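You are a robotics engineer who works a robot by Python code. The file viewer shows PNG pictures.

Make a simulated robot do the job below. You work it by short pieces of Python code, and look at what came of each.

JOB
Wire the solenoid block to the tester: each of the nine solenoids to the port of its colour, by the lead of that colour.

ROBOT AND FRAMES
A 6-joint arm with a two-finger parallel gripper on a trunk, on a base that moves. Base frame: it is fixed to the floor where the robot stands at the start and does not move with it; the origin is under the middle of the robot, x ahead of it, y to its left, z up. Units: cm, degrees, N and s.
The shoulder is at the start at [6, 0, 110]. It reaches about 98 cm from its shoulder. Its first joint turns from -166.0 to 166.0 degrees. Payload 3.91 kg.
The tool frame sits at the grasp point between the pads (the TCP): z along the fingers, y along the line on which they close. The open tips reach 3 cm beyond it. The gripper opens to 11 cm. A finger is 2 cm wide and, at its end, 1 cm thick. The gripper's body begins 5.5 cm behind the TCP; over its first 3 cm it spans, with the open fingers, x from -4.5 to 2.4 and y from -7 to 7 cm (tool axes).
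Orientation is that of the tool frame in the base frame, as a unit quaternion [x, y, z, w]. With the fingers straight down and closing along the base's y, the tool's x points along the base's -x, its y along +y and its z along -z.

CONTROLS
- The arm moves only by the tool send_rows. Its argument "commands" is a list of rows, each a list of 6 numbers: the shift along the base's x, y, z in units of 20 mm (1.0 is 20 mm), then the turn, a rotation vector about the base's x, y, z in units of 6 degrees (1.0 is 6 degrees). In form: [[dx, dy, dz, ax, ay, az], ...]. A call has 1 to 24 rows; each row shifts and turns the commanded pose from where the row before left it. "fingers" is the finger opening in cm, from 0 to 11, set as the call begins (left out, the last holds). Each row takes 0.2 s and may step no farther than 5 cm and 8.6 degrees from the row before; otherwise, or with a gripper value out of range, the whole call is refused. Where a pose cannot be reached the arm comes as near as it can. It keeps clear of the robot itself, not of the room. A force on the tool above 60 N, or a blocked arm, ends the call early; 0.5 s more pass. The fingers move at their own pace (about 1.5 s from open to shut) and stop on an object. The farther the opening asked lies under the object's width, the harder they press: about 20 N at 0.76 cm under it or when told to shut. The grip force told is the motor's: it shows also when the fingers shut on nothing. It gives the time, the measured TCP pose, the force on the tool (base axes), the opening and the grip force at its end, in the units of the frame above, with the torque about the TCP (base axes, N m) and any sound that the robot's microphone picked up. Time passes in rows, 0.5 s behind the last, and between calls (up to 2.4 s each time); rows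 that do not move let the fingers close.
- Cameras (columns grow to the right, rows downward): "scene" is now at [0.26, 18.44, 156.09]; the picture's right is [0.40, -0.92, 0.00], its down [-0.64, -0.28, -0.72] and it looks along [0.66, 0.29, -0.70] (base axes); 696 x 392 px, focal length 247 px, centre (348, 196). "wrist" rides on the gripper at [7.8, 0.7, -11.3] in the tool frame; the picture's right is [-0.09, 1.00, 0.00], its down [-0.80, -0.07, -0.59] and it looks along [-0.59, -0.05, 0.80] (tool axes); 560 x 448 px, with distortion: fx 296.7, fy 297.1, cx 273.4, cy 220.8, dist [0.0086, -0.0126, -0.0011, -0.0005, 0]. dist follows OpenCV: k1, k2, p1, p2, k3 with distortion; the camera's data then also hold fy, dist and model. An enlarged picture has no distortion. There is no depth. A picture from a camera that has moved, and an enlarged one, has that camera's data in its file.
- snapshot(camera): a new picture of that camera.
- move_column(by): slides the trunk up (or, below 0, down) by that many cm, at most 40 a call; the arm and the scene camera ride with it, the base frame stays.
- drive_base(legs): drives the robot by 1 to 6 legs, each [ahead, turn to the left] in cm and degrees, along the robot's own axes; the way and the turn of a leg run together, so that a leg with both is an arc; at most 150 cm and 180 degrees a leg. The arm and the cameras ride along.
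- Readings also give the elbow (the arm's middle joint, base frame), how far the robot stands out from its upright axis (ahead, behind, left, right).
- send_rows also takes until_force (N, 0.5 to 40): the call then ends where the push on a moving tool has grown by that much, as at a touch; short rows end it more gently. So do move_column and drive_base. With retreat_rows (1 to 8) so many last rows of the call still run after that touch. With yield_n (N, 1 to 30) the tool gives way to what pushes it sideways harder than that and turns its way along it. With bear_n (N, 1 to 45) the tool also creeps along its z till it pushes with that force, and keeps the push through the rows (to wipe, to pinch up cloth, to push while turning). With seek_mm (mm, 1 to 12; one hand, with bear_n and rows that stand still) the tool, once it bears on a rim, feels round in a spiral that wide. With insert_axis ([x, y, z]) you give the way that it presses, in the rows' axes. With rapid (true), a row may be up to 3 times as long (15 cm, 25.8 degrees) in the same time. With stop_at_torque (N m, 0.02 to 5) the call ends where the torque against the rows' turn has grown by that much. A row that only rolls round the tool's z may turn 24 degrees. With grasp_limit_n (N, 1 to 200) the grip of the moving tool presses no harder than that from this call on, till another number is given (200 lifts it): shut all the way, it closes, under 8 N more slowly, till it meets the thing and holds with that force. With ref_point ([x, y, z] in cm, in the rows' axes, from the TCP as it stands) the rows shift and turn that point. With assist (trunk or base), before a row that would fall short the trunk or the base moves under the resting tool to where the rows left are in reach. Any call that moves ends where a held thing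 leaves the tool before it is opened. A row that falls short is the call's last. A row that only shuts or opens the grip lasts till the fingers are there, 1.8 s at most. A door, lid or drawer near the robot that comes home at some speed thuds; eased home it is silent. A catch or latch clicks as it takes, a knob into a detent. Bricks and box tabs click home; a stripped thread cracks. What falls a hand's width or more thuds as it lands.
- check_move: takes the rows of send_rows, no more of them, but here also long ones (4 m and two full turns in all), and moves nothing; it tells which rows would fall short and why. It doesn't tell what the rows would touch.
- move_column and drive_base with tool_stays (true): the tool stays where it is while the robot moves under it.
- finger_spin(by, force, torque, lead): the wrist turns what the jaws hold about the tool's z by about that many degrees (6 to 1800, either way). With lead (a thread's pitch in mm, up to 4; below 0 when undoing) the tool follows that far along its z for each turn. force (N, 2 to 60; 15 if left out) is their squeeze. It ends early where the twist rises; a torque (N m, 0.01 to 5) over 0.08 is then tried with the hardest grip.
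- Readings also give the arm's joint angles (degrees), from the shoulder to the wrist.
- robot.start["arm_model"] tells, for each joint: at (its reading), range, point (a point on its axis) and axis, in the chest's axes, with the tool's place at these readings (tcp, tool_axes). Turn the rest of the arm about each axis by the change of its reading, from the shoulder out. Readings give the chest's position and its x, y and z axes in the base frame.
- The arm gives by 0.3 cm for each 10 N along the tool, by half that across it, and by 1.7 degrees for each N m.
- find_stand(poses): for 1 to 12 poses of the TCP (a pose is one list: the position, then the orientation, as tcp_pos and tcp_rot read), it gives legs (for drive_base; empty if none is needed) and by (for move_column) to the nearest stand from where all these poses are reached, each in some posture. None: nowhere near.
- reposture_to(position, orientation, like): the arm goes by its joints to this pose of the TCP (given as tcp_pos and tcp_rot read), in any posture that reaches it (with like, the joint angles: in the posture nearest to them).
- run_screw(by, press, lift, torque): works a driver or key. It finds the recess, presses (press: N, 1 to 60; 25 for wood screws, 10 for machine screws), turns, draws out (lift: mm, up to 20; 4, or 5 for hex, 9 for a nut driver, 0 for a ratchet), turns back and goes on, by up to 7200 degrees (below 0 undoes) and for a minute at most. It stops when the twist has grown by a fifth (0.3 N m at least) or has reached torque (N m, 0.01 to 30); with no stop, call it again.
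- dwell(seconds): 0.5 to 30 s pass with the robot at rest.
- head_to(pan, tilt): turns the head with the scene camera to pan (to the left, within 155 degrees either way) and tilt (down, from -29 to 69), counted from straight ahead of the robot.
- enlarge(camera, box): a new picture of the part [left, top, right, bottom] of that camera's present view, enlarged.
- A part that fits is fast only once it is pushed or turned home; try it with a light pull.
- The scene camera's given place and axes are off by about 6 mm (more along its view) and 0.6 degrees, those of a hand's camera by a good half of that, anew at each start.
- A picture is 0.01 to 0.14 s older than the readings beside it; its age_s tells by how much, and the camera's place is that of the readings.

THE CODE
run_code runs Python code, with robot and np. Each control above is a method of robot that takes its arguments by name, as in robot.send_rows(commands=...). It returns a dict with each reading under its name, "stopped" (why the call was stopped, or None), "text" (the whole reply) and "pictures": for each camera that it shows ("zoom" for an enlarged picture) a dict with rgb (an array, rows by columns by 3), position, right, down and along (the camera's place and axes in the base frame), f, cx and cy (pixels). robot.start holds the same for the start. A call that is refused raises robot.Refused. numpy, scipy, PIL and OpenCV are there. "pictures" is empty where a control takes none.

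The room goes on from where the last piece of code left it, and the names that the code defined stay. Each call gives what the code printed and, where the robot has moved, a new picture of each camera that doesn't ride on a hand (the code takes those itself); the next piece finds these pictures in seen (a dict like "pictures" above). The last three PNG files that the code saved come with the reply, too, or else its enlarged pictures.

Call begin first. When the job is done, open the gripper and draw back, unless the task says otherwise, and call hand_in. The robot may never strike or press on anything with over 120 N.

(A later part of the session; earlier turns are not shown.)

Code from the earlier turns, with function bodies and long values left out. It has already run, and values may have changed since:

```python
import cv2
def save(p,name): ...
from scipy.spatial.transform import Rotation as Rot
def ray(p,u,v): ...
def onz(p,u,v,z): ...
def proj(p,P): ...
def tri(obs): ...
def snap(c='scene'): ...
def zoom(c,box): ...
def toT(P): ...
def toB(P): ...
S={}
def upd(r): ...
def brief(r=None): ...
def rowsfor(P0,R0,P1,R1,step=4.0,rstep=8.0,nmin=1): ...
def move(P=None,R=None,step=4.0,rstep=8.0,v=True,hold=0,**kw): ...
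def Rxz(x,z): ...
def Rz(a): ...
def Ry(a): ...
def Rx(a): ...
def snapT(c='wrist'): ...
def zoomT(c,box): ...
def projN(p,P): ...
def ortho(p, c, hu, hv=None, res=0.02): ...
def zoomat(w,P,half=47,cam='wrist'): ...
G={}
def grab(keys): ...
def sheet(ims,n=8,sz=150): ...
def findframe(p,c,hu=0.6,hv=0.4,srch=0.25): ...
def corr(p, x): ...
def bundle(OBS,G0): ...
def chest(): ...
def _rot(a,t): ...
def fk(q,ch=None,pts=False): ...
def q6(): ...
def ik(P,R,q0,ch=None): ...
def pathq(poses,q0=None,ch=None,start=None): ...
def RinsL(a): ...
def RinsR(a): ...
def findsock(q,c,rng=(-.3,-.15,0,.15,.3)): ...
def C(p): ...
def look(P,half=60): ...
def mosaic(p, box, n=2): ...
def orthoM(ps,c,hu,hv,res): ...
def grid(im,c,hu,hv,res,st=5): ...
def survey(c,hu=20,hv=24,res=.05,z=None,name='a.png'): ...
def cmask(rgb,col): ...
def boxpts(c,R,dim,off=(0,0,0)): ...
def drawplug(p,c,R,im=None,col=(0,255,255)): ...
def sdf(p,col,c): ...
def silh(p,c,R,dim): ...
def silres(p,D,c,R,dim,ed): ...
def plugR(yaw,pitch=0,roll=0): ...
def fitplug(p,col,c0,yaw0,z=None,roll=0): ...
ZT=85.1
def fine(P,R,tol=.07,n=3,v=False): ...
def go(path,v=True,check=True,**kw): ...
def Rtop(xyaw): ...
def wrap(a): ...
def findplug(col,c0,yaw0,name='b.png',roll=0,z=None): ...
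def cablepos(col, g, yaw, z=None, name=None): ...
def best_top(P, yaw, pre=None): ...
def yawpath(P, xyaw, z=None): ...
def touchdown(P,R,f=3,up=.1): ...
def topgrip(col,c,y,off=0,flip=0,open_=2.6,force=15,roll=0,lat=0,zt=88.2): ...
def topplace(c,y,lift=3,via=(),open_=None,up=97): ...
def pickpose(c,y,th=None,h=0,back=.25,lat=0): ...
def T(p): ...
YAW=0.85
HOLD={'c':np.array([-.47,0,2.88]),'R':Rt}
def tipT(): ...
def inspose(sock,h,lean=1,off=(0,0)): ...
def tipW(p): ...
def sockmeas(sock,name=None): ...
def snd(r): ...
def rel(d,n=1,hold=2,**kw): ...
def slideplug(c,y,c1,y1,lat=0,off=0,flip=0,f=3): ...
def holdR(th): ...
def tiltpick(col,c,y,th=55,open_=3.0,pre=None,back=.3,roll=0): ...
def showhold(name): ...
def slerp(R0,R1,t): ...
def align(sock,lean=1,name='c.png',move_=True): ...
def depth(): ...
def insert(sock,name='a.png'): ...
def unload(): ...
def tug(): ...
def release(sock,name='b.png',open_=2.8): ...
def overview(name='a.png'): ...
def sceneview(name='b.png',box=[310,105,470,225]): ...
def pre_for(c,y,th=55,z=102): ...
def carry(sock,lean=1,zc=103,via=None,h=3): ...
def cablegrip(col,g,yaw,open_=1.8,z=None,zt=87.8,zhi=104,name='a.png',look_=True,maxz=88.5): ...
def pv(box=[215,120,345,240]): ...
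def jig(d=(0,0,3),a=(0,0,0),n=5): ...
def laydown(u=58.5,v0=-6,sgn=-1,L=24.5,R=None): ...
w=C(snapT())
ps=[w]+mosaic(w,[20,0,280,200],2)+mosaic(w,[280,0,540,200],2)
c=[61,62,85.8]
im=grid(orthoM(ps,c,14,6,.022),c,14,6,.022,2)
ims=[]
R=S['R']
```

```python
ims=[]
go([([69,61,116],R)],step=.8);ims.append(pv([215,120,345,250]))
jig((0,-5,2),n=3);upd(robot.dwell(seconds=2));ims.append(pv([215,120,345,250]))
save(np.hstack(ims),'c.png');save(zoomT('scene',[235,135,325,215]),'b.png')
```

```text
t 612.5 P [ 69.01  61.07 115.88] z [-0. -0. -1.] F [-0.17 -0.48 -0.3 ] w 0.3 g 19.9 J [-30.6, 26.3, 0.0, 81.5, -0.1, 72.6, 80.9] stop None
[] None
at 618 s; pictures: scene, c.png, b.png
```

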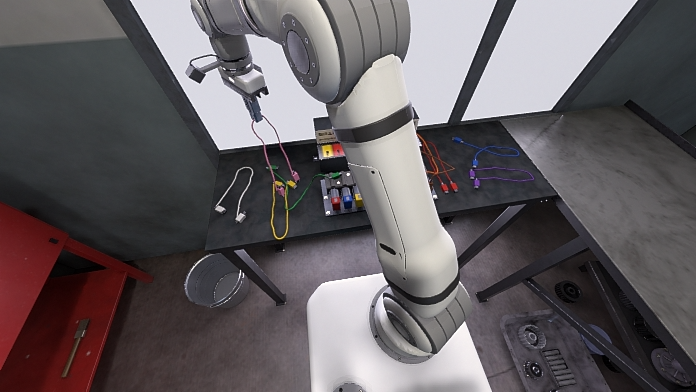

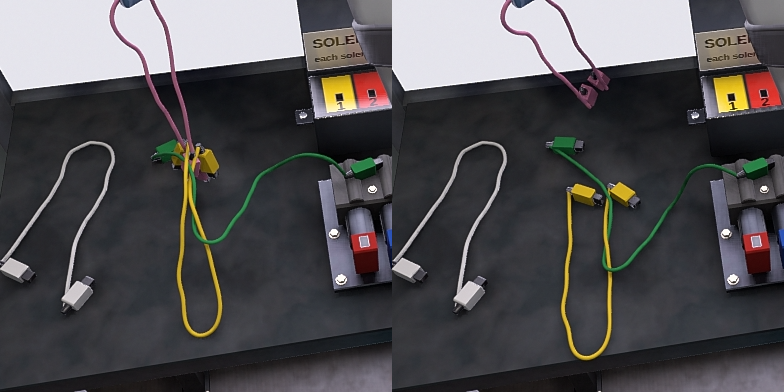

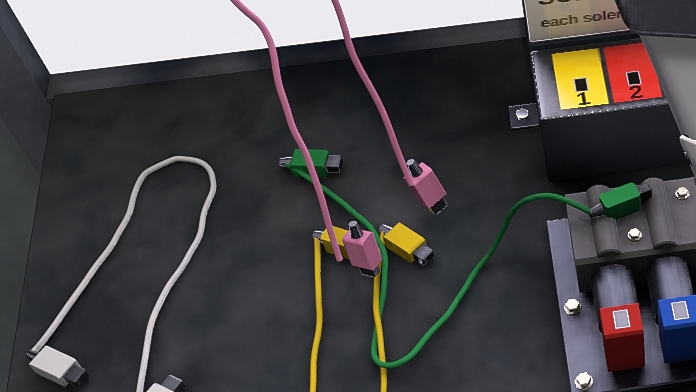

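```python
upd(robot.dwell(seconds=5))
R=Rtop(159)
go([([62,58,132],Rtop(135)),([58,30,133],Rtop(145)),([62,-5,133],R),([72,-5,119],R),([75,-4,115],R)],step=1.6,rstep=5,v=False)
upd(robot.dwell(seconds=6));save(snapT(),'b.png')
a=np.array([75,-4.]);dd=np.array([-7.5,-20.]);dd/=np.linalg.norm(dd)
go([(np.r_[a+dd*s,88+h],R) for s,h in [(1.5,24),(6,22),(11,18.5),(16,12.5),(19.5,6),(21,1.2)]],step=1.2)
rel([0,0,0],1,3,fingers=1.6)
go([(S['P']+[-2,2,8],R),([62,-8,112],Ry(5)*Rtop(180))],v=False);rel([0,0,0],1,6,fingers=11)
ps=survey([68,-8],hu=19,hv=24,name='a.png')
```

```text
t 653.7 P [ 67.75 -23.73  89.37] z [ 0.  0. -1.] F [ 0.21 -0.64 -0.6 ] w 0.3 g 20.0 J [49.0, 67.3, 0.0, 47.6, 0.2, 65.1, -28.1] stop None
at 660 s; pictures: scene, b.png, a.png
```

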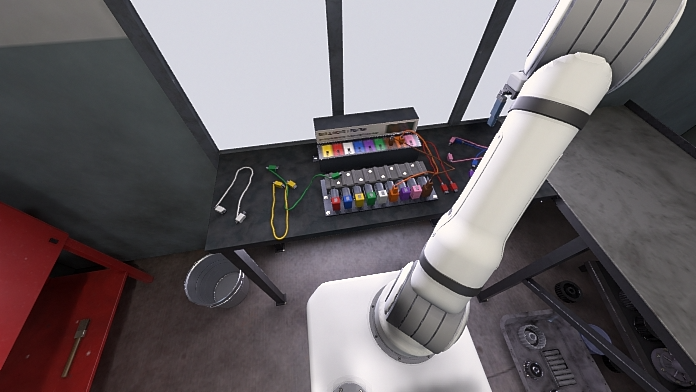

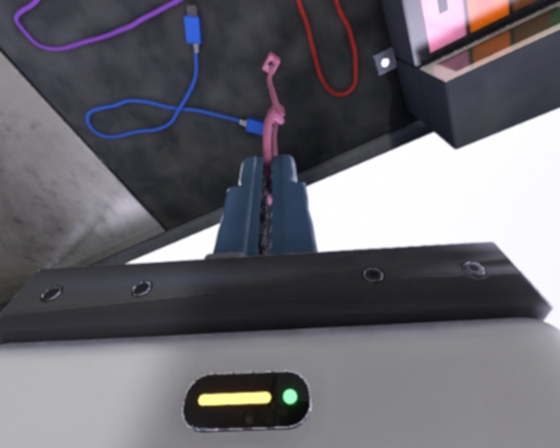

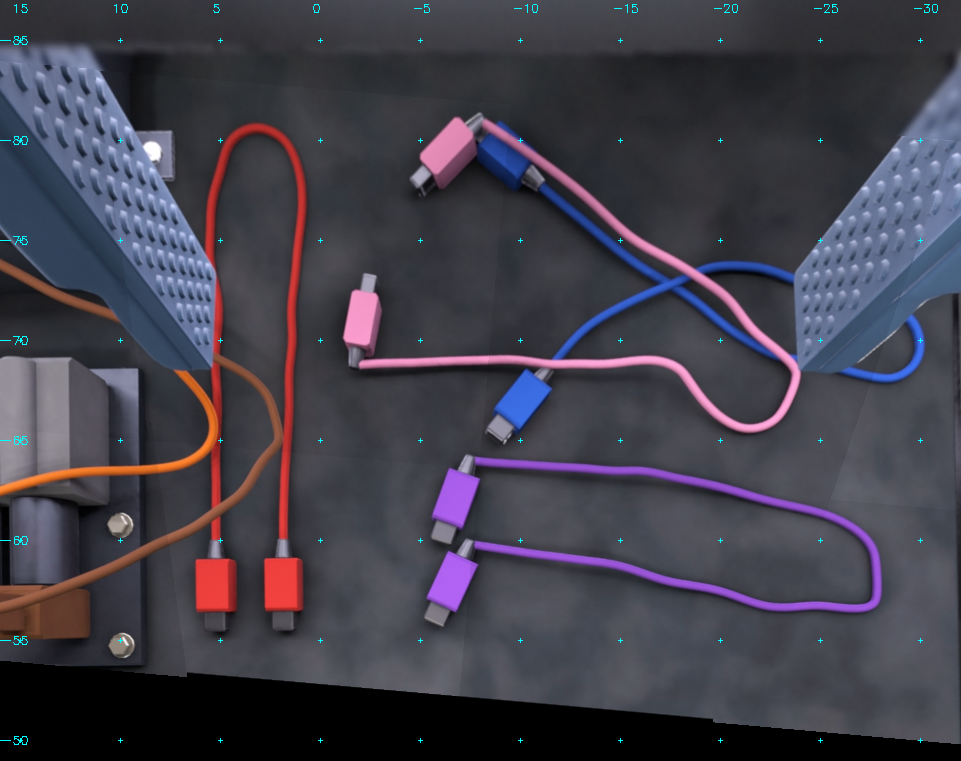

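```python
go([([76,14,112],Ry(20)*Rtop(180))],hold=2)
w,z=look([75.5,13.2,94],110);im=z['rgb'].copy()
def mark(p,im,sock):
    for h in(0,2,4,6,8): cv2.circle(im,tuple(projN(p,G[sock]+[0,0,h]).astype(int).tolist()),3,(0,255,255),1)
    return im
save(mark(z,im,'p8'),'a.png');zA=z
go([([74,10,108],Rtop(230)),([75,8,106],Rtop(270))],hold=2)
w,z=look([75.5,13.2,94],110);save(mark(z,z['rgb'].copy(),'p8'),'b.png');zB=z
```

```text
t 662.0 P [ 75.86  14.21 111.92] z [-0.34  0.   -0.94] F [-0.13  1.13  0.3 ] w 10.99 g 0.0 J [15.6, 41.0, 0.0, 64.8, -5.1, 93.3, -15.2] stop None
t 664.9 P [ 75.06   7.74 105.99] z [ 0.    0.01 -1.  ] F [-0.01 -0.1  -0.4 ] w 10.99 g 0.1 J [23.5, 35.1, 0.0, 82.8, 0.3, 62.1, -114.0] stop None
at 665 s; pictures: scene, a.png, b.png
```

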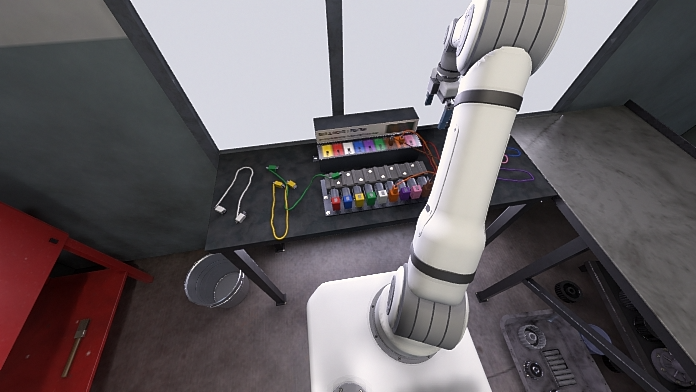

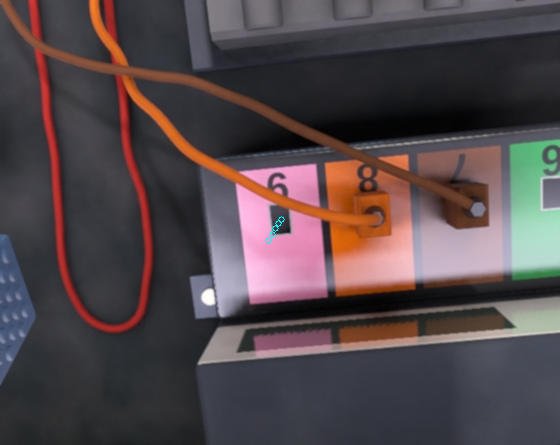

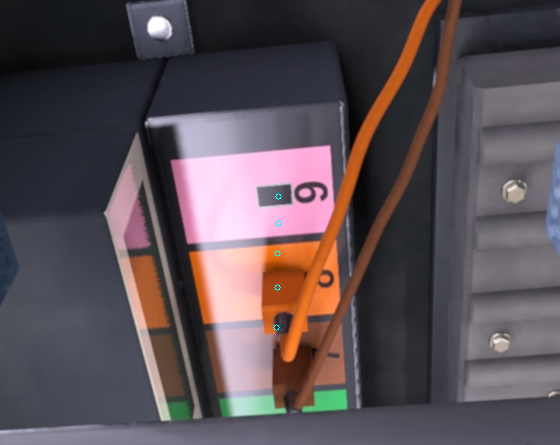

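```python
R=Rtop(270)
go([([76.9,12.3,106],R)],fingers=0.1,hold=6,v=False)
go([([76.9,12.3,99],R)],step=1,until_force=3)
go([([72.0,12.3,99],R)],step=.8,until_force=4)
go([([73.5,12.3,99],R),([73.5,12.3,108],R)],step=2,v=False)
def tipover(col,c,y,side,flip=0,name='a.png'):
    # side=+1: tips to the plug's left
    R=Rtop(y+90+flip)
    go(yawpath([c[0],c[1],max(97,S['P'][2])],y+90+flip)+[([c[0],c[1],94],R)],fingers=6,hold=3,v=False)
    c,y,sc=findplug(col,c,y,name,roll=90)
    if sc>.09: raise RuntimeError('poor fit')
    d=plugR(y).apply([1,0,0]);n=side*np.array([-d[1],d[0],0]);R=Rtop(y+90+flip);b=np.r_[c[:2],0]+n*.62-n*1.0
    go([(b-n*1.9+[0,0,91],R)],fingers=.1,hold=5,v=False)
    go([(b-n*1.9+[0,0,88.05+1.2],R)],step=.6,until_force=3,v=False)
    pts=[(b+n*1.75*np.cos(a)+[0,0,88.05+1.72*np.sin(a)],R) for a in np.radians([135,125,115,105,95,85])]
    go(pts+[(pts[-1][0]+n*.4+[0,0,0],R)],step=.3,until_force=5)
    go([(S['P']+[0,0,4.5],R)],v=False);rel([0,0,0],1,4,fingers=6)
    return c+n*1.45,y
c,y=tipover('pink',np.array([71,-2.1,86]),-10,-1)
c,y,sc=findplug('pink',c,y,'b.png')
```

```text
t 670.0 P [76.85 12.15 98.98] z [ 0. -0. -1.] F [ 0.17 -0.23 -0.2 ] w 0.0 g 11.5 J [18.9, 39.6, 0.0, 86.7, 0.0, 53.6, -108.8] stop None
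t 672.5 P [71.85 12.39 99.07] z [ 0.01 -0.   -1.  ] F [0.35 0.96 0.5 ] w 0.0 g 11.2 J [20.3, 33.8, 0.0, 97.4, 0.0, 48.5, -110.7] stop None
pink plug [70.98 -2.13 85.92] -13.2 fit 0.039
t 686.6 P [70.85 -2.22 89.84] z [ 0.  0. -1.] F [ 0.2  -0.03  0.6 ] w 0.0 g 15.7 J [33.6, 48.7, 0.0, 85.7, 0.2, 45.6, 69.6] stop None
pink plug [70.86 -3.27 85.72] -22.6 fit 0.029
at 689 s; pictures: scene, a.png, b.png
```

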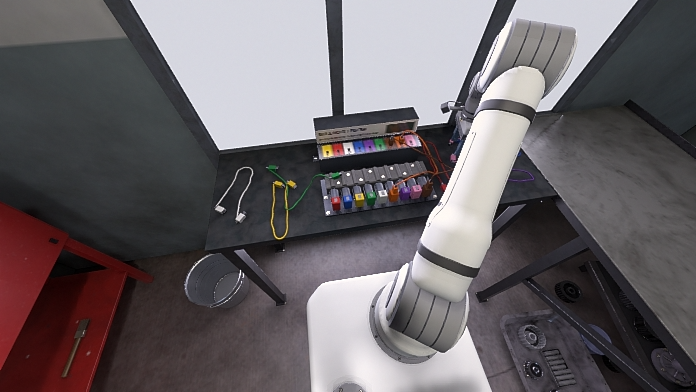

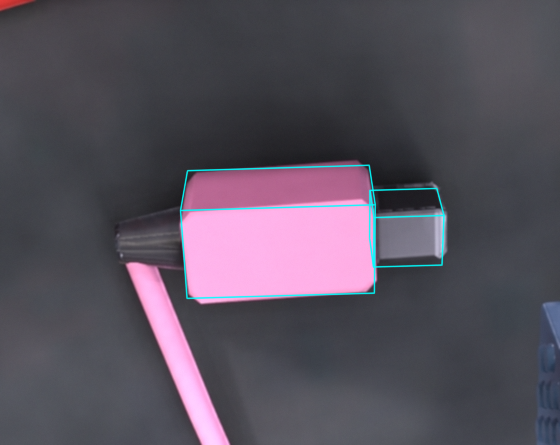

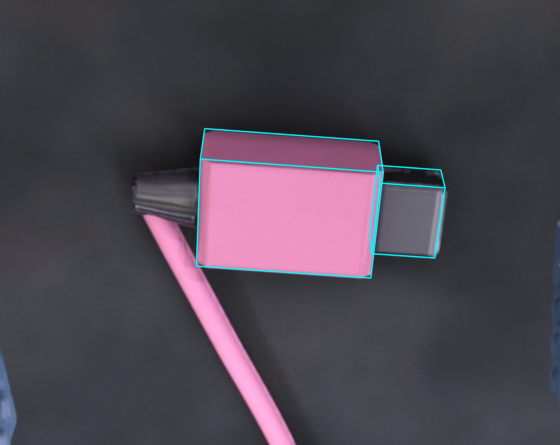

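```python
slideplug(c,y,[70.5,-4.0],35,lat=.2,flip=90)
rel([0,0,0],1,4,fingers=6)
c,y,sc=findplug('pink',[70.5,-4.0],35,None)
tiltpick('pink',c,y,pre=pre_for(c,y,z=99))
```

```text
STOP: stopped in row 5: the force on the tool changed by as much as was asked; the commanded pose now lies on the ro
t 693.3 P [70.96 -3.16 89.38] z [ 0.01  0.   -1.  ] F [0.31 0.05 0.3 ] w 0.0 g 14.2 J [34.3, 49.8, 0.0, 84.4, 0.6, 45.7, 77.5] stop stopped in row 5: the force on the tool changed by as much as was asked; the commanded pose now lies on the row's line, as far along as the tool got
t 696.6 P [70.47 -3.76 89.25] z [ 0.   -0.01 -1.  ] F [ 0.59 -0.09  2.7 ] w 0.0 g 14.4 J [34.8, 49.6, 0.0, 84.8, -0.5, 45.0, 20.5] stop None
pink plug [70.35 -3.92 85.72] 25.7 fit 0.019
pink plug [70.38 -4.15 85.72] 25.6 fit 0.033
pink plug [70.22 -4.1  85.72] 25.6 fit 0.034
STOP: stopped in row 5: the force on the tool changed by as much as was asked; the commanded pose now lies on the ro
touch 87.48
corner z 85.06352750278437
in tool [-0.36 -0.02  3.02] along 0.39 hold [-0.39  0.04  2.98]
t 710.4 P [68.29 -5.19 87.59] z [ 0.74  0.35 -0.58] F [-0.08  0.11  0.1 ] w 1.51 g 20.0 J [52.8, 54.5, 0.0, 97.3, 80.8, 54.4, 34.9] stop None
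at 711 s; pictures: scene, a.png, b.png
```

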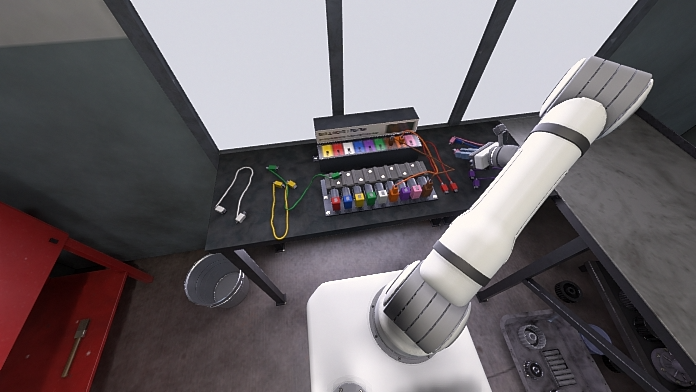

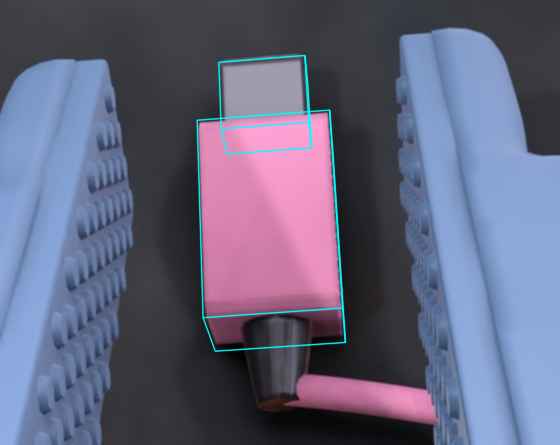

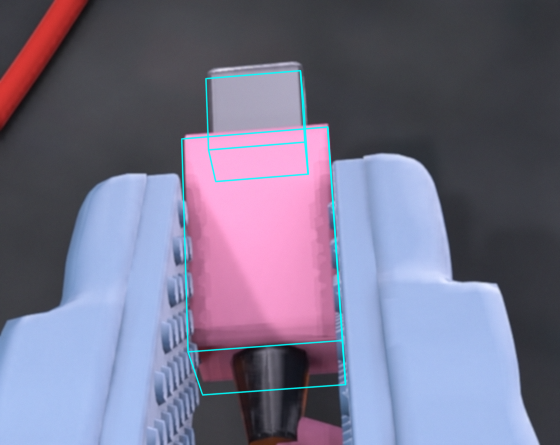

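```python
def plugin(sock,lean=1):
    if not align(sock,lean): print('socket not seen');return False
    if not insert(sock): print('not in');return False
    tug();release(sock);return True
carry('s7',zc=104,via=[([66,0,106],Rtop(70)),([58,14,108],Rtop(90))])
save(snapT(),'d.png')
plugin('s7')
```

```text
t 720.7 P [56.36 18.72 97.8 ] z [ 0.01 -0.57 -0.82] F [ 0.22 -0.54 -0.6 ] w 1.51 g 19.9 J [2.2, 19.9, 0.0, 134.3, -59.7, 41.2, 138.2] stop None
s7 ok True seen-model [ 0.03 -0.14  0.  ] size [1.3  0.88] q 40 | sock-tip [ 0.14 -0.09 -1.22] by size [ 0.14 -0.09 -1.21] | reading tip [-0.03 -0.04  1.31]
s7 ok True seen-model [0.11 0.09 0.  ] size [1.29 0.88] q 42 | sock-tip [ 0.06  0.16 -1.11] by size [ 0.06  0.06 -1.19] | reading tip [ 0.07 -0.09  1.19]
s7 ok True seen-model [ 0.09 -0.01  0.  ] size [1.3  0.88] q 46 | sock-tip [ 0.05  0.07 -1.26] by size [ 0.05  0.04 -1.28] | reading tip [ 0.14 -0.18  1.25]
first stop depth 0.29 [ 0.23  0.17 -1.3 ] True
push depth 0.98 [0.  0.  0.4] True []
push depth 1.01 [-0.57 -0.42  0.5 ] True []
tug [ 0.02  0.07 -2.82] depth 1.0 0.99 1.01
t 739.2 P [ 56.19  23.25 105.33] z [ 0.01 -0.58 -0.82] F [-0.5  -0.63  0.5 ] w 2.81 g 0.1 J [-5.1, 9.9, 0.0, 131.7, -47.1, 52.0, 128.4] stop None
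at 739 s; pictures: scene, c.png, a.png, b.png
```

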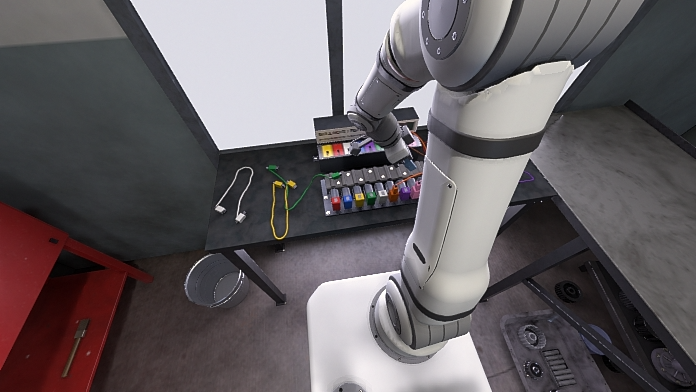

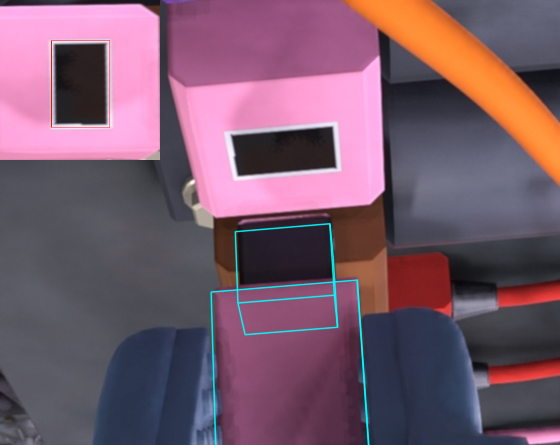

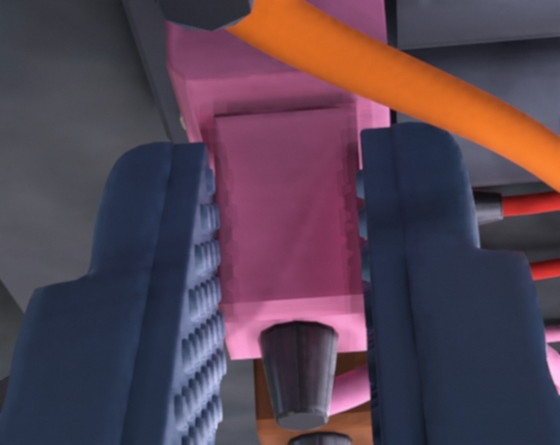

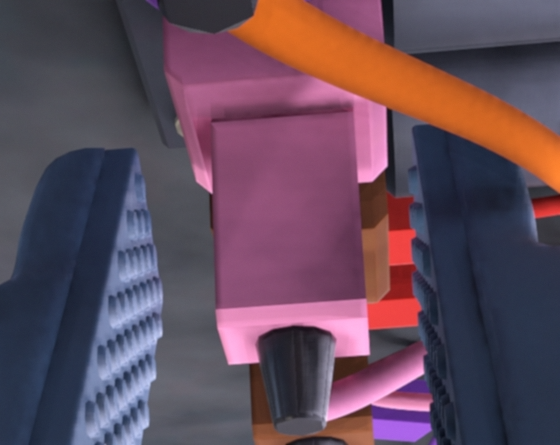

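```python
go([([60,16,113],Rtop(110)),([66,-2,113],Ry(5)*Rtop(180))],fingers=11,hold=2)
ps=survey([69,0],hu=18,hv=22,name='a.png')
save(zoomT('scene',[380,115,500,215]),'b.png')
```

```text
t 742.7 P [ 66.11  -1.98 112.97] z [-0.09 -0.01 -1.  ] F [ 0.28 -0.14  0.2 ] w 11.01 g 0.1 J [34.8, 29.6, 0.0, 81.0, -3.6, 73.6, -33.4] stop None
at 743 s; pictures: scene, a.png, b.png
```

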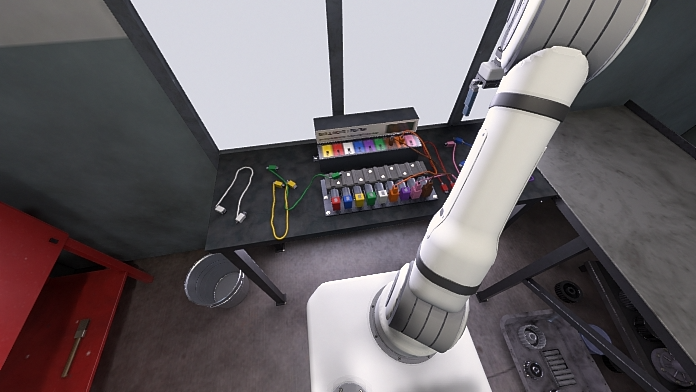

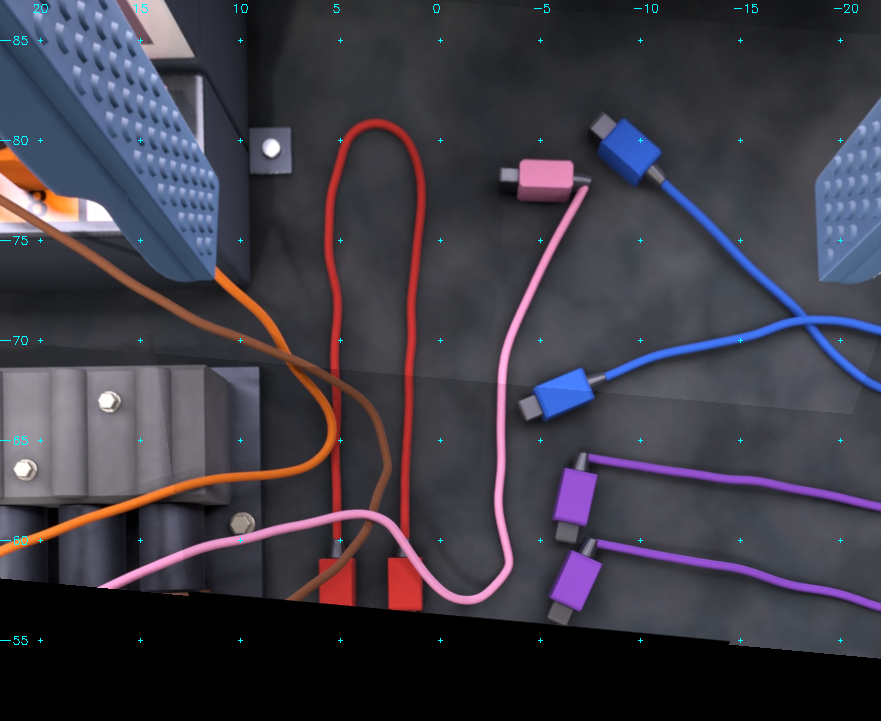

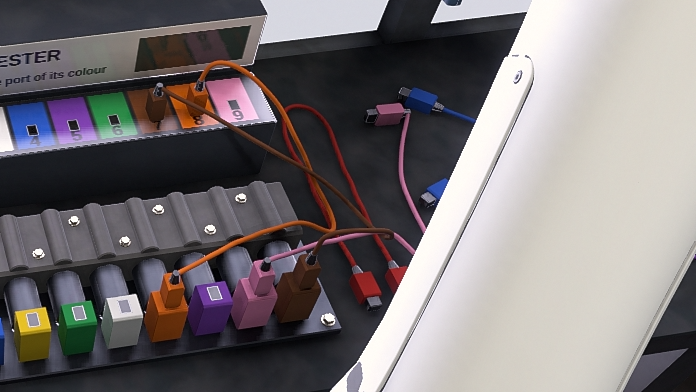

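```python
def inspect(col,c,y,flip=0,name='a.png',zmin=97):
    go(yawpath([c[0],c[1],max(zmin,S['P'][2])],y+flip)+[([c[0],c[1],94],Rtop(y+flip))],fingers=7,hold=3,v=False)
    w,z=look([c[0],c[1],ZT+.6],70);res=[fitplug(z,col,c,y,roll=r) for r in(0,90)]
    k=int(res[1][2]<res[0][2]);c,y,sc=res[k];print(col,'roll',90*k,c,round(y,1),'fits',[round(r[2],3) for r in res])
    save(drawplug(z,c,plugR(y,0,90*k)),name);return c,y,90*k
c,y,roll=inspect('pink',[78,-5.3],88)
```

```text
pink roll 90 [78.05 -5.17 85.92] 90.2 fits [np.float64(0.085), np.float64(0.053)]
at 747 s; pictures: scene, a.png
```

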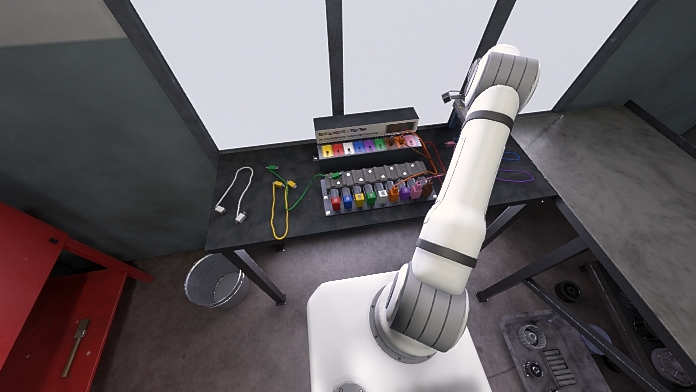

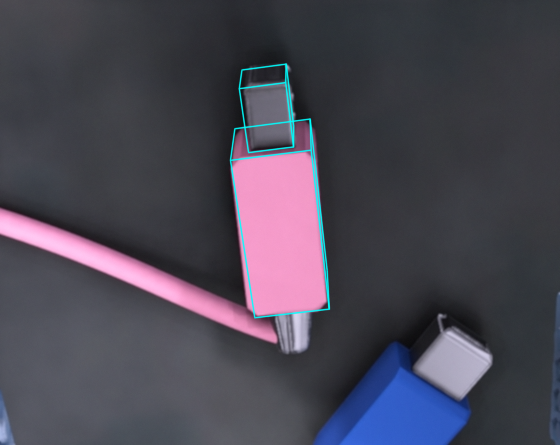

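```python
c,y=topgrip('pink',c,y,off=.6,open_=2.2,roll=90,zt=88.55)
topplace([75,-3],40,lift=1.5,up=95)
c,y=tipover('pink',np.array([75,-3,86]),40,-1,name=None)
c,y,roll=inspect('pink',c,y,name='c.png',zmin=94)
```

```text
pink plug [78.2  -5.17 85.92] 89.2 fit 0.057
no touch 88.37
t 753.0 P [78.2  -4.52 88.4 ] z [ 0.   -0.01 -1.  ] F [-0.24 -0.27  0.9 ] w 1.17 g 14.4 J [31.7, 59.5, 0.0, 65.4, -0.2, 54.7, 59.1] stop None
STOP: stopped in row 3: the force on the tool changed by as much as was asked; the commanded pose now lies on the ro
touch 88.46
t 759.4 P [75.4  -2.63 95.02] z [ 0.01 -0.   -1.  ] F [-0.19 -1.29  0.3 ] w 2.15 g 0.0 J [31.6, 49.3, 0.0, 75.0, -0.1, 55.3, 108.3] stop None
pink plug [75.03 -2.9  85.92] 40.2 fit 0.038
t 769.2 P [75.04 -3.06 89.61] z [-0.  0. -1.] F [-0.19 -0.58  0.6 ] w 0.0 g 12.4 J [32.1, 53.8, 0.0, 75.1, 0.0, 51.2, 17.7] stop None
pink roll 0 [76.33 -4.15 85.72] 40.7 fits [np.float64(0.039), np.float64(0.082)]
at 775 s; pictures: scene, a.png, b.png, c.png
```

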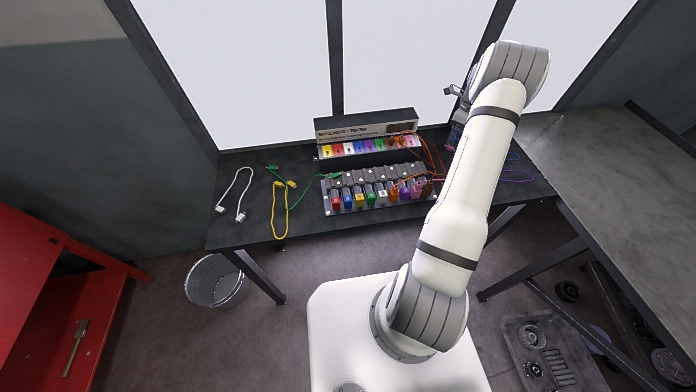

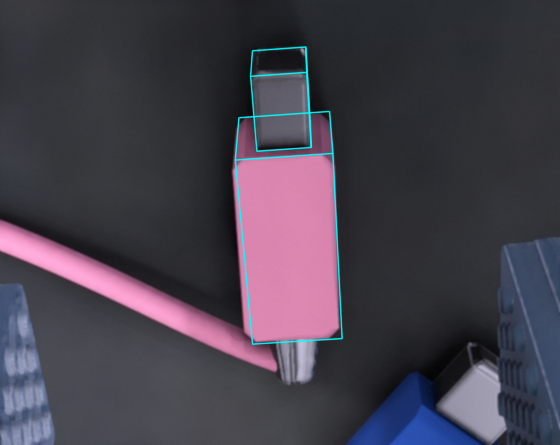

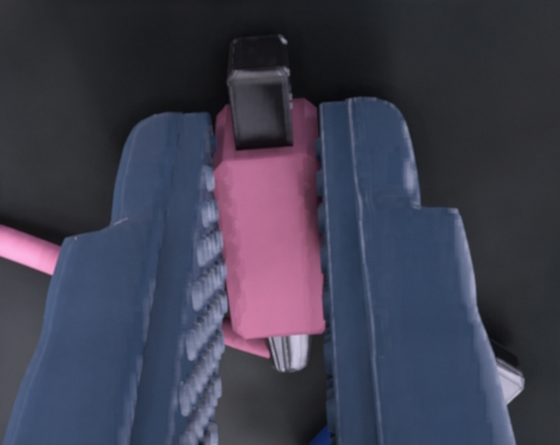

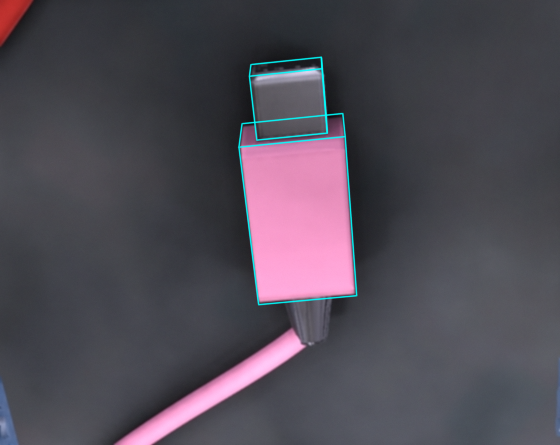

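```python
tiltpick('pink',c,y,pre=pre_for(c,y,z=99))
carry('p8',zc=106,via=[([73,0,107],Rtop(70)),([74,10,108],Rtop(90))],h=8)
print(sockmeas('p8','c.png')[:3]);save(snapT(),'a.png')
```

```text
pink plug [76.1  -4.07 85.72] 40.4 fit 0.035
pink plug [76.13 -4.22 85.72] 40.5 fit 0.033
STOP: stopped in row 5: the force on the tool changed by as much as was asked; the commanded pose now lies on the ro
touch 87.59
corner z 85.01006217894296
in tool [-0.49 -0.02  2.98] along 0.27 hold [-0.45  0.04  2.89]
t 783.4 P [74.67 -5.74 87.54] z [ 0.62  0.53 -0.58] F [-0.3  -0.66 -0.4 ] w 1.49 g 19.5 J [48.8, 62.7, 0.0, 76.5, 65.5, 63.7, 47.0] stop None
t 790.7 P [ 75.56  15.1  104.47] z [ 0.01 -0.57 -0.82] F [ 0.69 -0.1   0.3 ] w 1.49 g 20.1 J [5.1, 32.8, 0.0, 96.0, -43.5, 56.0, 110.7] stop None
p8 ok False seen-model [0.01 0.09 0.  ] size [1.32 0.88] q 5 | sock-tip [ 0.09  0.05 -7.88] by size [ 0.09  0.22 -7.67] | reading tip [ 0.08 -0.1   7.98]
(array([ 0.09,  0.05, -7.88]), array([ 0.09,  0.22, -7.67]), np.False_)
at 791 s; pictures: scene, b.png, c.png, a.png
```

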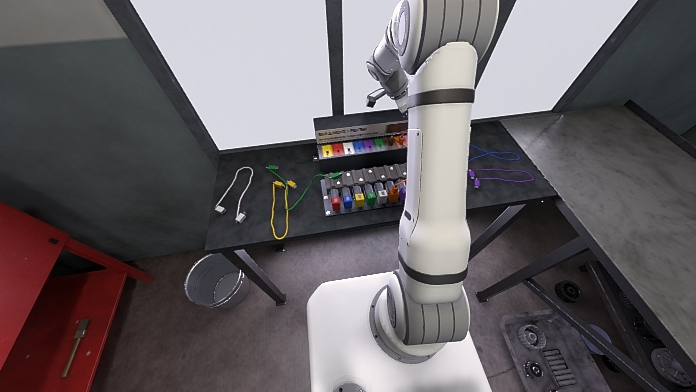

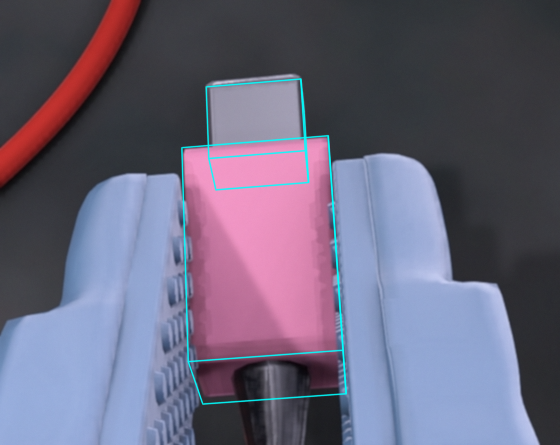

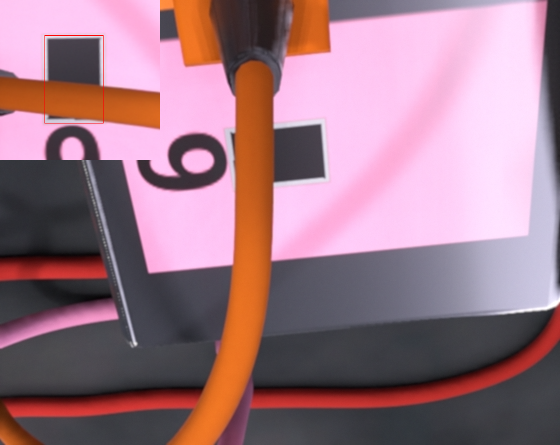

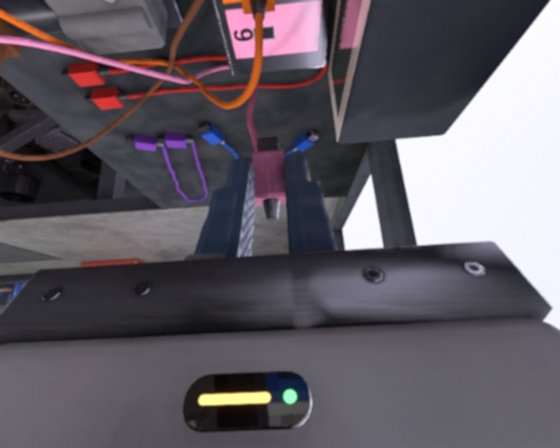

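```python
ims=[]
for off,h in [((3.0,-.15),8),((3.0,-.15),4.4),((.9,-.15),4.4),((.7,-.15),2.8),((.1,-.15),2.0)]:
    r=go([inspose('p8',h,1,off)],step=.6,until_force=3);ims.append(zoomT('wrist',[130,0,400,230])['rgb'])
    if r['stopped']:break
save(sheet(ims,3,450),'a.png')
```

```text
t 792.2 P [ 78.49  15.18 104.37] z [ 0.01 -0.57 -0.82] F [0.03 0.2  0.5 ] w 1.49 g 19.7 J [4.8, 36.4, 0.0, 89.6, -42.1, 58.3, 108.6] stop None
STOP: stopped in row 6: the force on the tool changed by as much as was asked; the commanded pose now lies on the ro
t 794.2 P [ 78.41  14.89 101.58] z [ 0.01 -0.57 -0.82] F [0.24 0.27 1.3 ] w 1.49 g 20.0 J [4.9, 38.7, 0.0, 90.7, -43.7, 55.6, 111.3] stop stopped in row 6: the force on the tool changed by as much as was asked; the commanded pose now lies on the row's line, as far along as the tool got
at 794 s; pictures: scene, a.png
```

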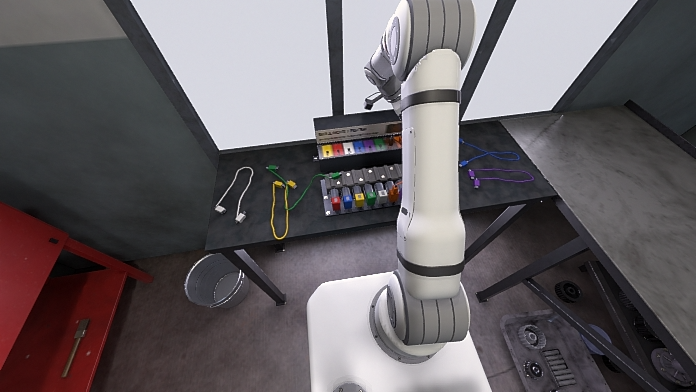

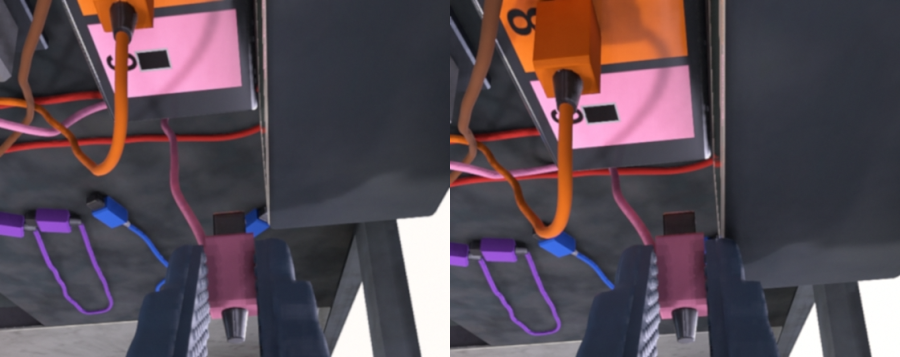

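```python
ims=[];rel([0,0,.4],1,0)
for off,h in [((1.75,-.15),5.5),((1.75,-.15),4.1),((1.0,-.15),3.8),((.6,-.15),2.6),((.1,-.15),1.8)]:
    r=go([inspose('p8',h,1,off)],step=.5,until_force=3);ims.append(zoomT('wrist',[130,0,400,230])['rgb'])
    if r['stopped']:break
save(sheet(ims,3,450),'a.png')
```

```text
t 795.8 P [ 77.22  15.08 102.03] z [ 0.01 -0.57 -0.82] F [ 0.05 -1.02 -0.1 ] w 1.49 g 19.8 J [4.9, 36.9, 0.0, 93.2, -44.0, 55.2, 111.8] stop None
t 796.9 P [ 77.3   14.88 100.66] z [ 0.01 -0.57 -0.82] F [-0.11 -0.08  0.3 ] w 1.49 g 19.7 J [5.0, 38.1, 0.0, 93.4, -44.8, 54.1, 113.0] stop None
t 797.7 P [ 76.52  15.1  100.21] z [ 0.01 -0.57 -0.82] F [ 0.9  -0.03 -0.9 ] w 1.49 g 20.0 J [4.9, 37.4, 0.0, 95.4, -45.4, 53.2, 114.2] stop None
t 798.6 P [76.04 15.22 99.11] z [ 0.01 -0.57 -0.82] F [ 0.59 -0.09  0.8 ] w 1.49 g 20.1 J [5.0, 37.9, 0.0, 96.7, -46.4, 51.9, 115.8] stop None
t 799.4 P [75.71 15.07 98.29] z [ 0.01 -0.58 -0.82] F [0.6  0.62 0.6 ] w 1.49 g 20.5 J [5.1, 38.0, 0.0, 98.1, -47.7, 50.5, 117.6] stop None
at 799 s; pictures: scene, a.png
```

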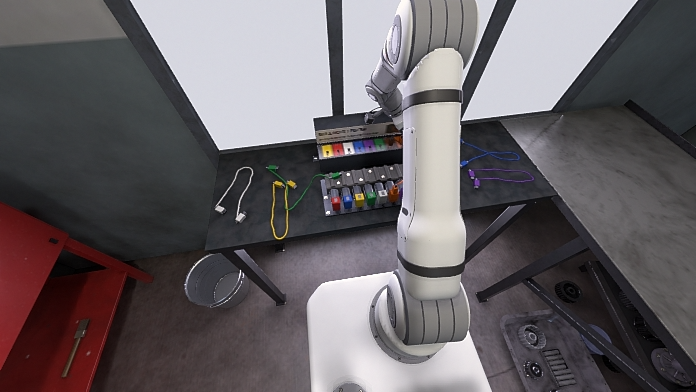

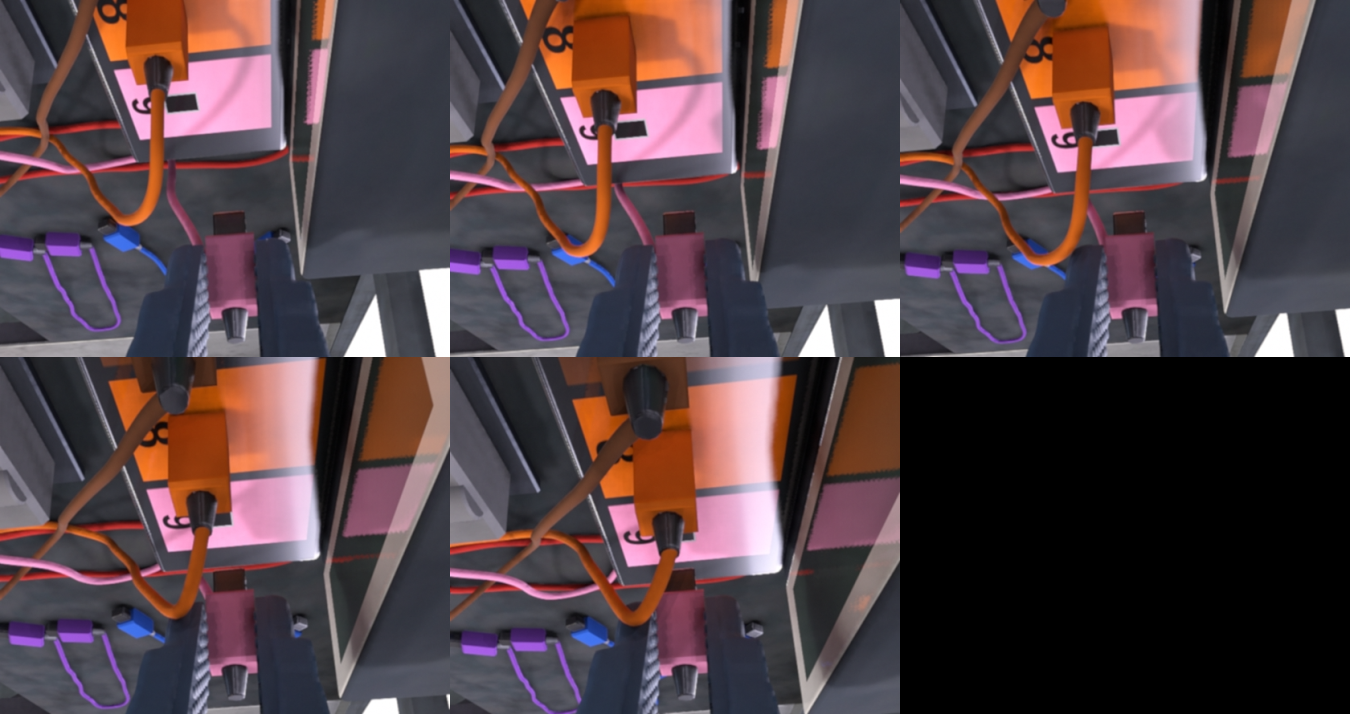

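```python
P,R=inspose('p8',1.0,1,(.1,-.15));go([(P,R)],step=.5,until_force=3);fine(P,R,n=2,v=True)
RPLUG=Rz(YAW)*Rot.from_matrix(np.c_[[0,0,-1],np.cross([0,1,0],[0,0,-1]),[0,1,0]])
def refpic(sock,ref,name='a.png'):
    w,z=look(G[sock]+[0,0,1.0],70);im=drawplug(z,z['P']+z['R'].apply(HOLD['c']),z['R']*HOLD['R'])
    for k in ref: im=drawplug(z,G[k]+[0,0,1.3],RPLUG,im,(0,255,0))
    q=G[sock]+Rz(YAW).apply([[.65,.44,0],[.65,-.44,0],[-.65,-.44,0],[-.65,.44,0]]);cv2.polylines(im,[(projN(z,q)*16).astype(np.int32)],True,(255,255,0),1,cv2.LINE_AA,4)
    save(cv2.resize(im,None,fx=1.6,fy=1.6),name);print('model sock - tip',G[sock]-tipW(z));return z
z=refpic('p8',['p7'])
```

```text
t 800.3 P [75.39 14.9  97.55] z [ 0.01 -0.57 -0.82] F [-0.91 -1.38  0.1 ] w 1.49 g 20.1 J [5.4, 38.7, 0.0, 98.1, -47.3, 50.0, 117.3] stop None
t 801.7 P [75.53 15.14 97.38] z [ 0.01 -0.58 -0.82] F [-0.95 -0.97  1.1 ] w 1.49 g 19.8 J [5.0, 38.9, 0.0, 98.1, -48.0, 50.3, 118.4] stop None
model sock - tip [-0.06  0.03 -0.94]
at 802 s; pictures: scene, a.png
```

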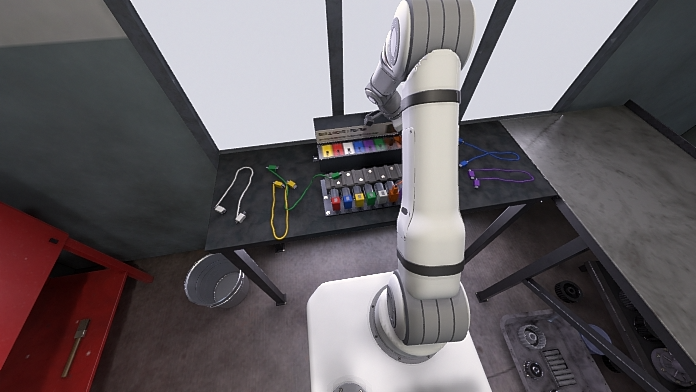

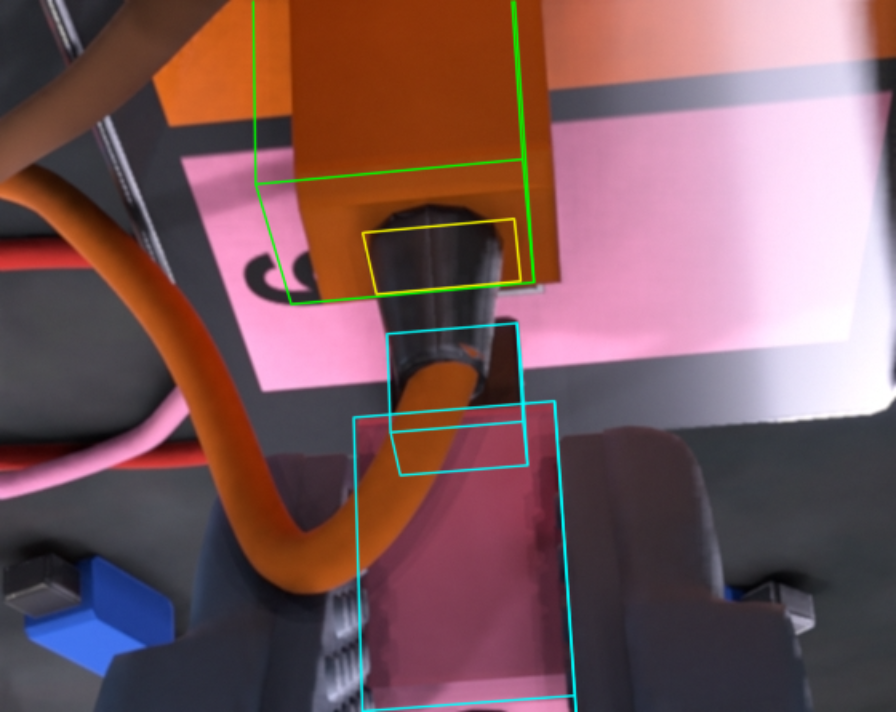

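```python
rel([.12,-.04,0],1,1);S['h']=.97;S['zdeck']=S['P'][2]-.97
z=refpic('p8',['p7'],'c.png')
ok=insert('p8');print(ok)
```

```text
model sock - tip [-0.04  0.14 -1.05]
first stop depth 0.18 [-0.45  0.37  1.4 ] True
push depth 0.89 [-2.61 -1.23  3.4 ] True []
push depth 0.89 [-1.55 -1.59  2.8 ] True []
True
at 810 s; pictures: scene, c.png, a.png
```

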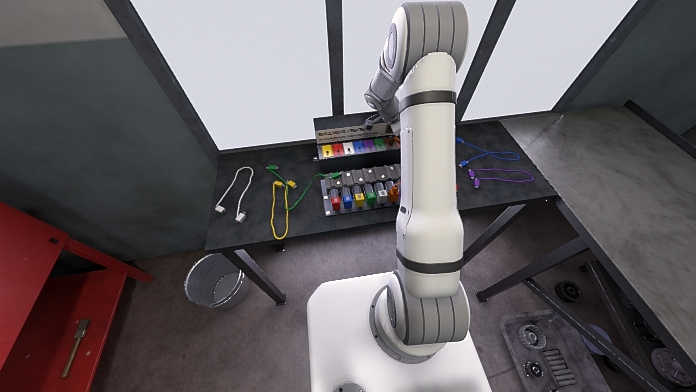

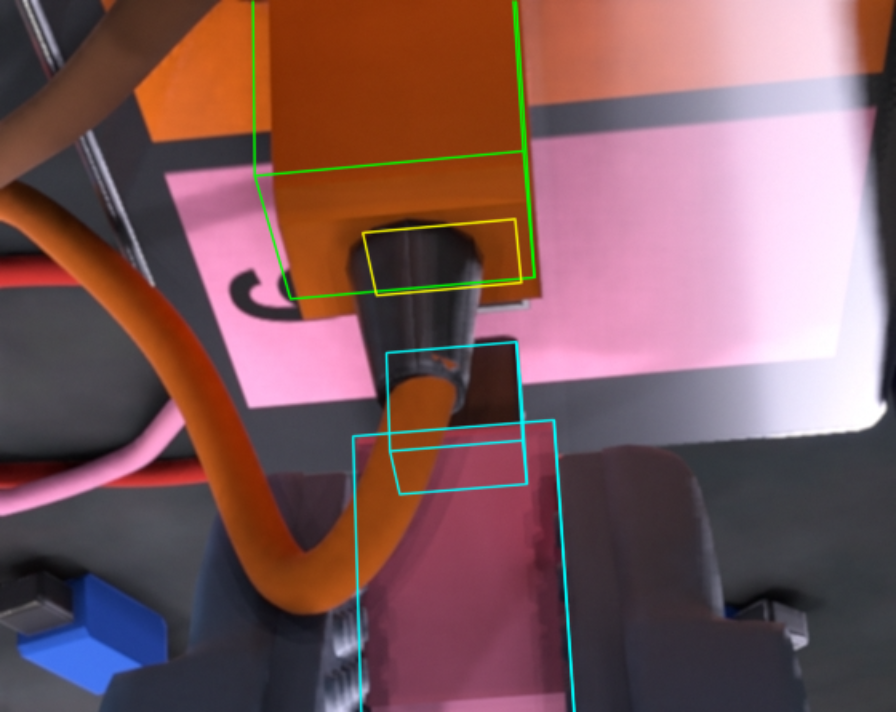

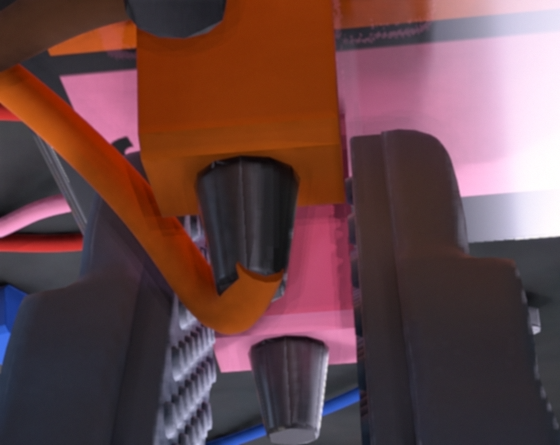

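```python
tug();release('p8')
go([([70,22,114],Rtop(110))],v=False);sceneview('c.png',[370,115,470,210])
save(zoomT('scene',[375,128,435,162]),'a.png')
```

```text
tug [-0.38  0.38 -4.66] depth 0.88 0.87 0.89
t 821.5 P [ 75.66  19.61 107.04] z [ 0.   -0.57 -0.82] F [0.93 0.16 0.  ] w 2.82 g 0.0 J [0.4, 30.8, 0.0, 94.9, -41.1, 61.1, 111.7] stop None
at 825 s; pictures: scene, b.png, c.png, a.png
```

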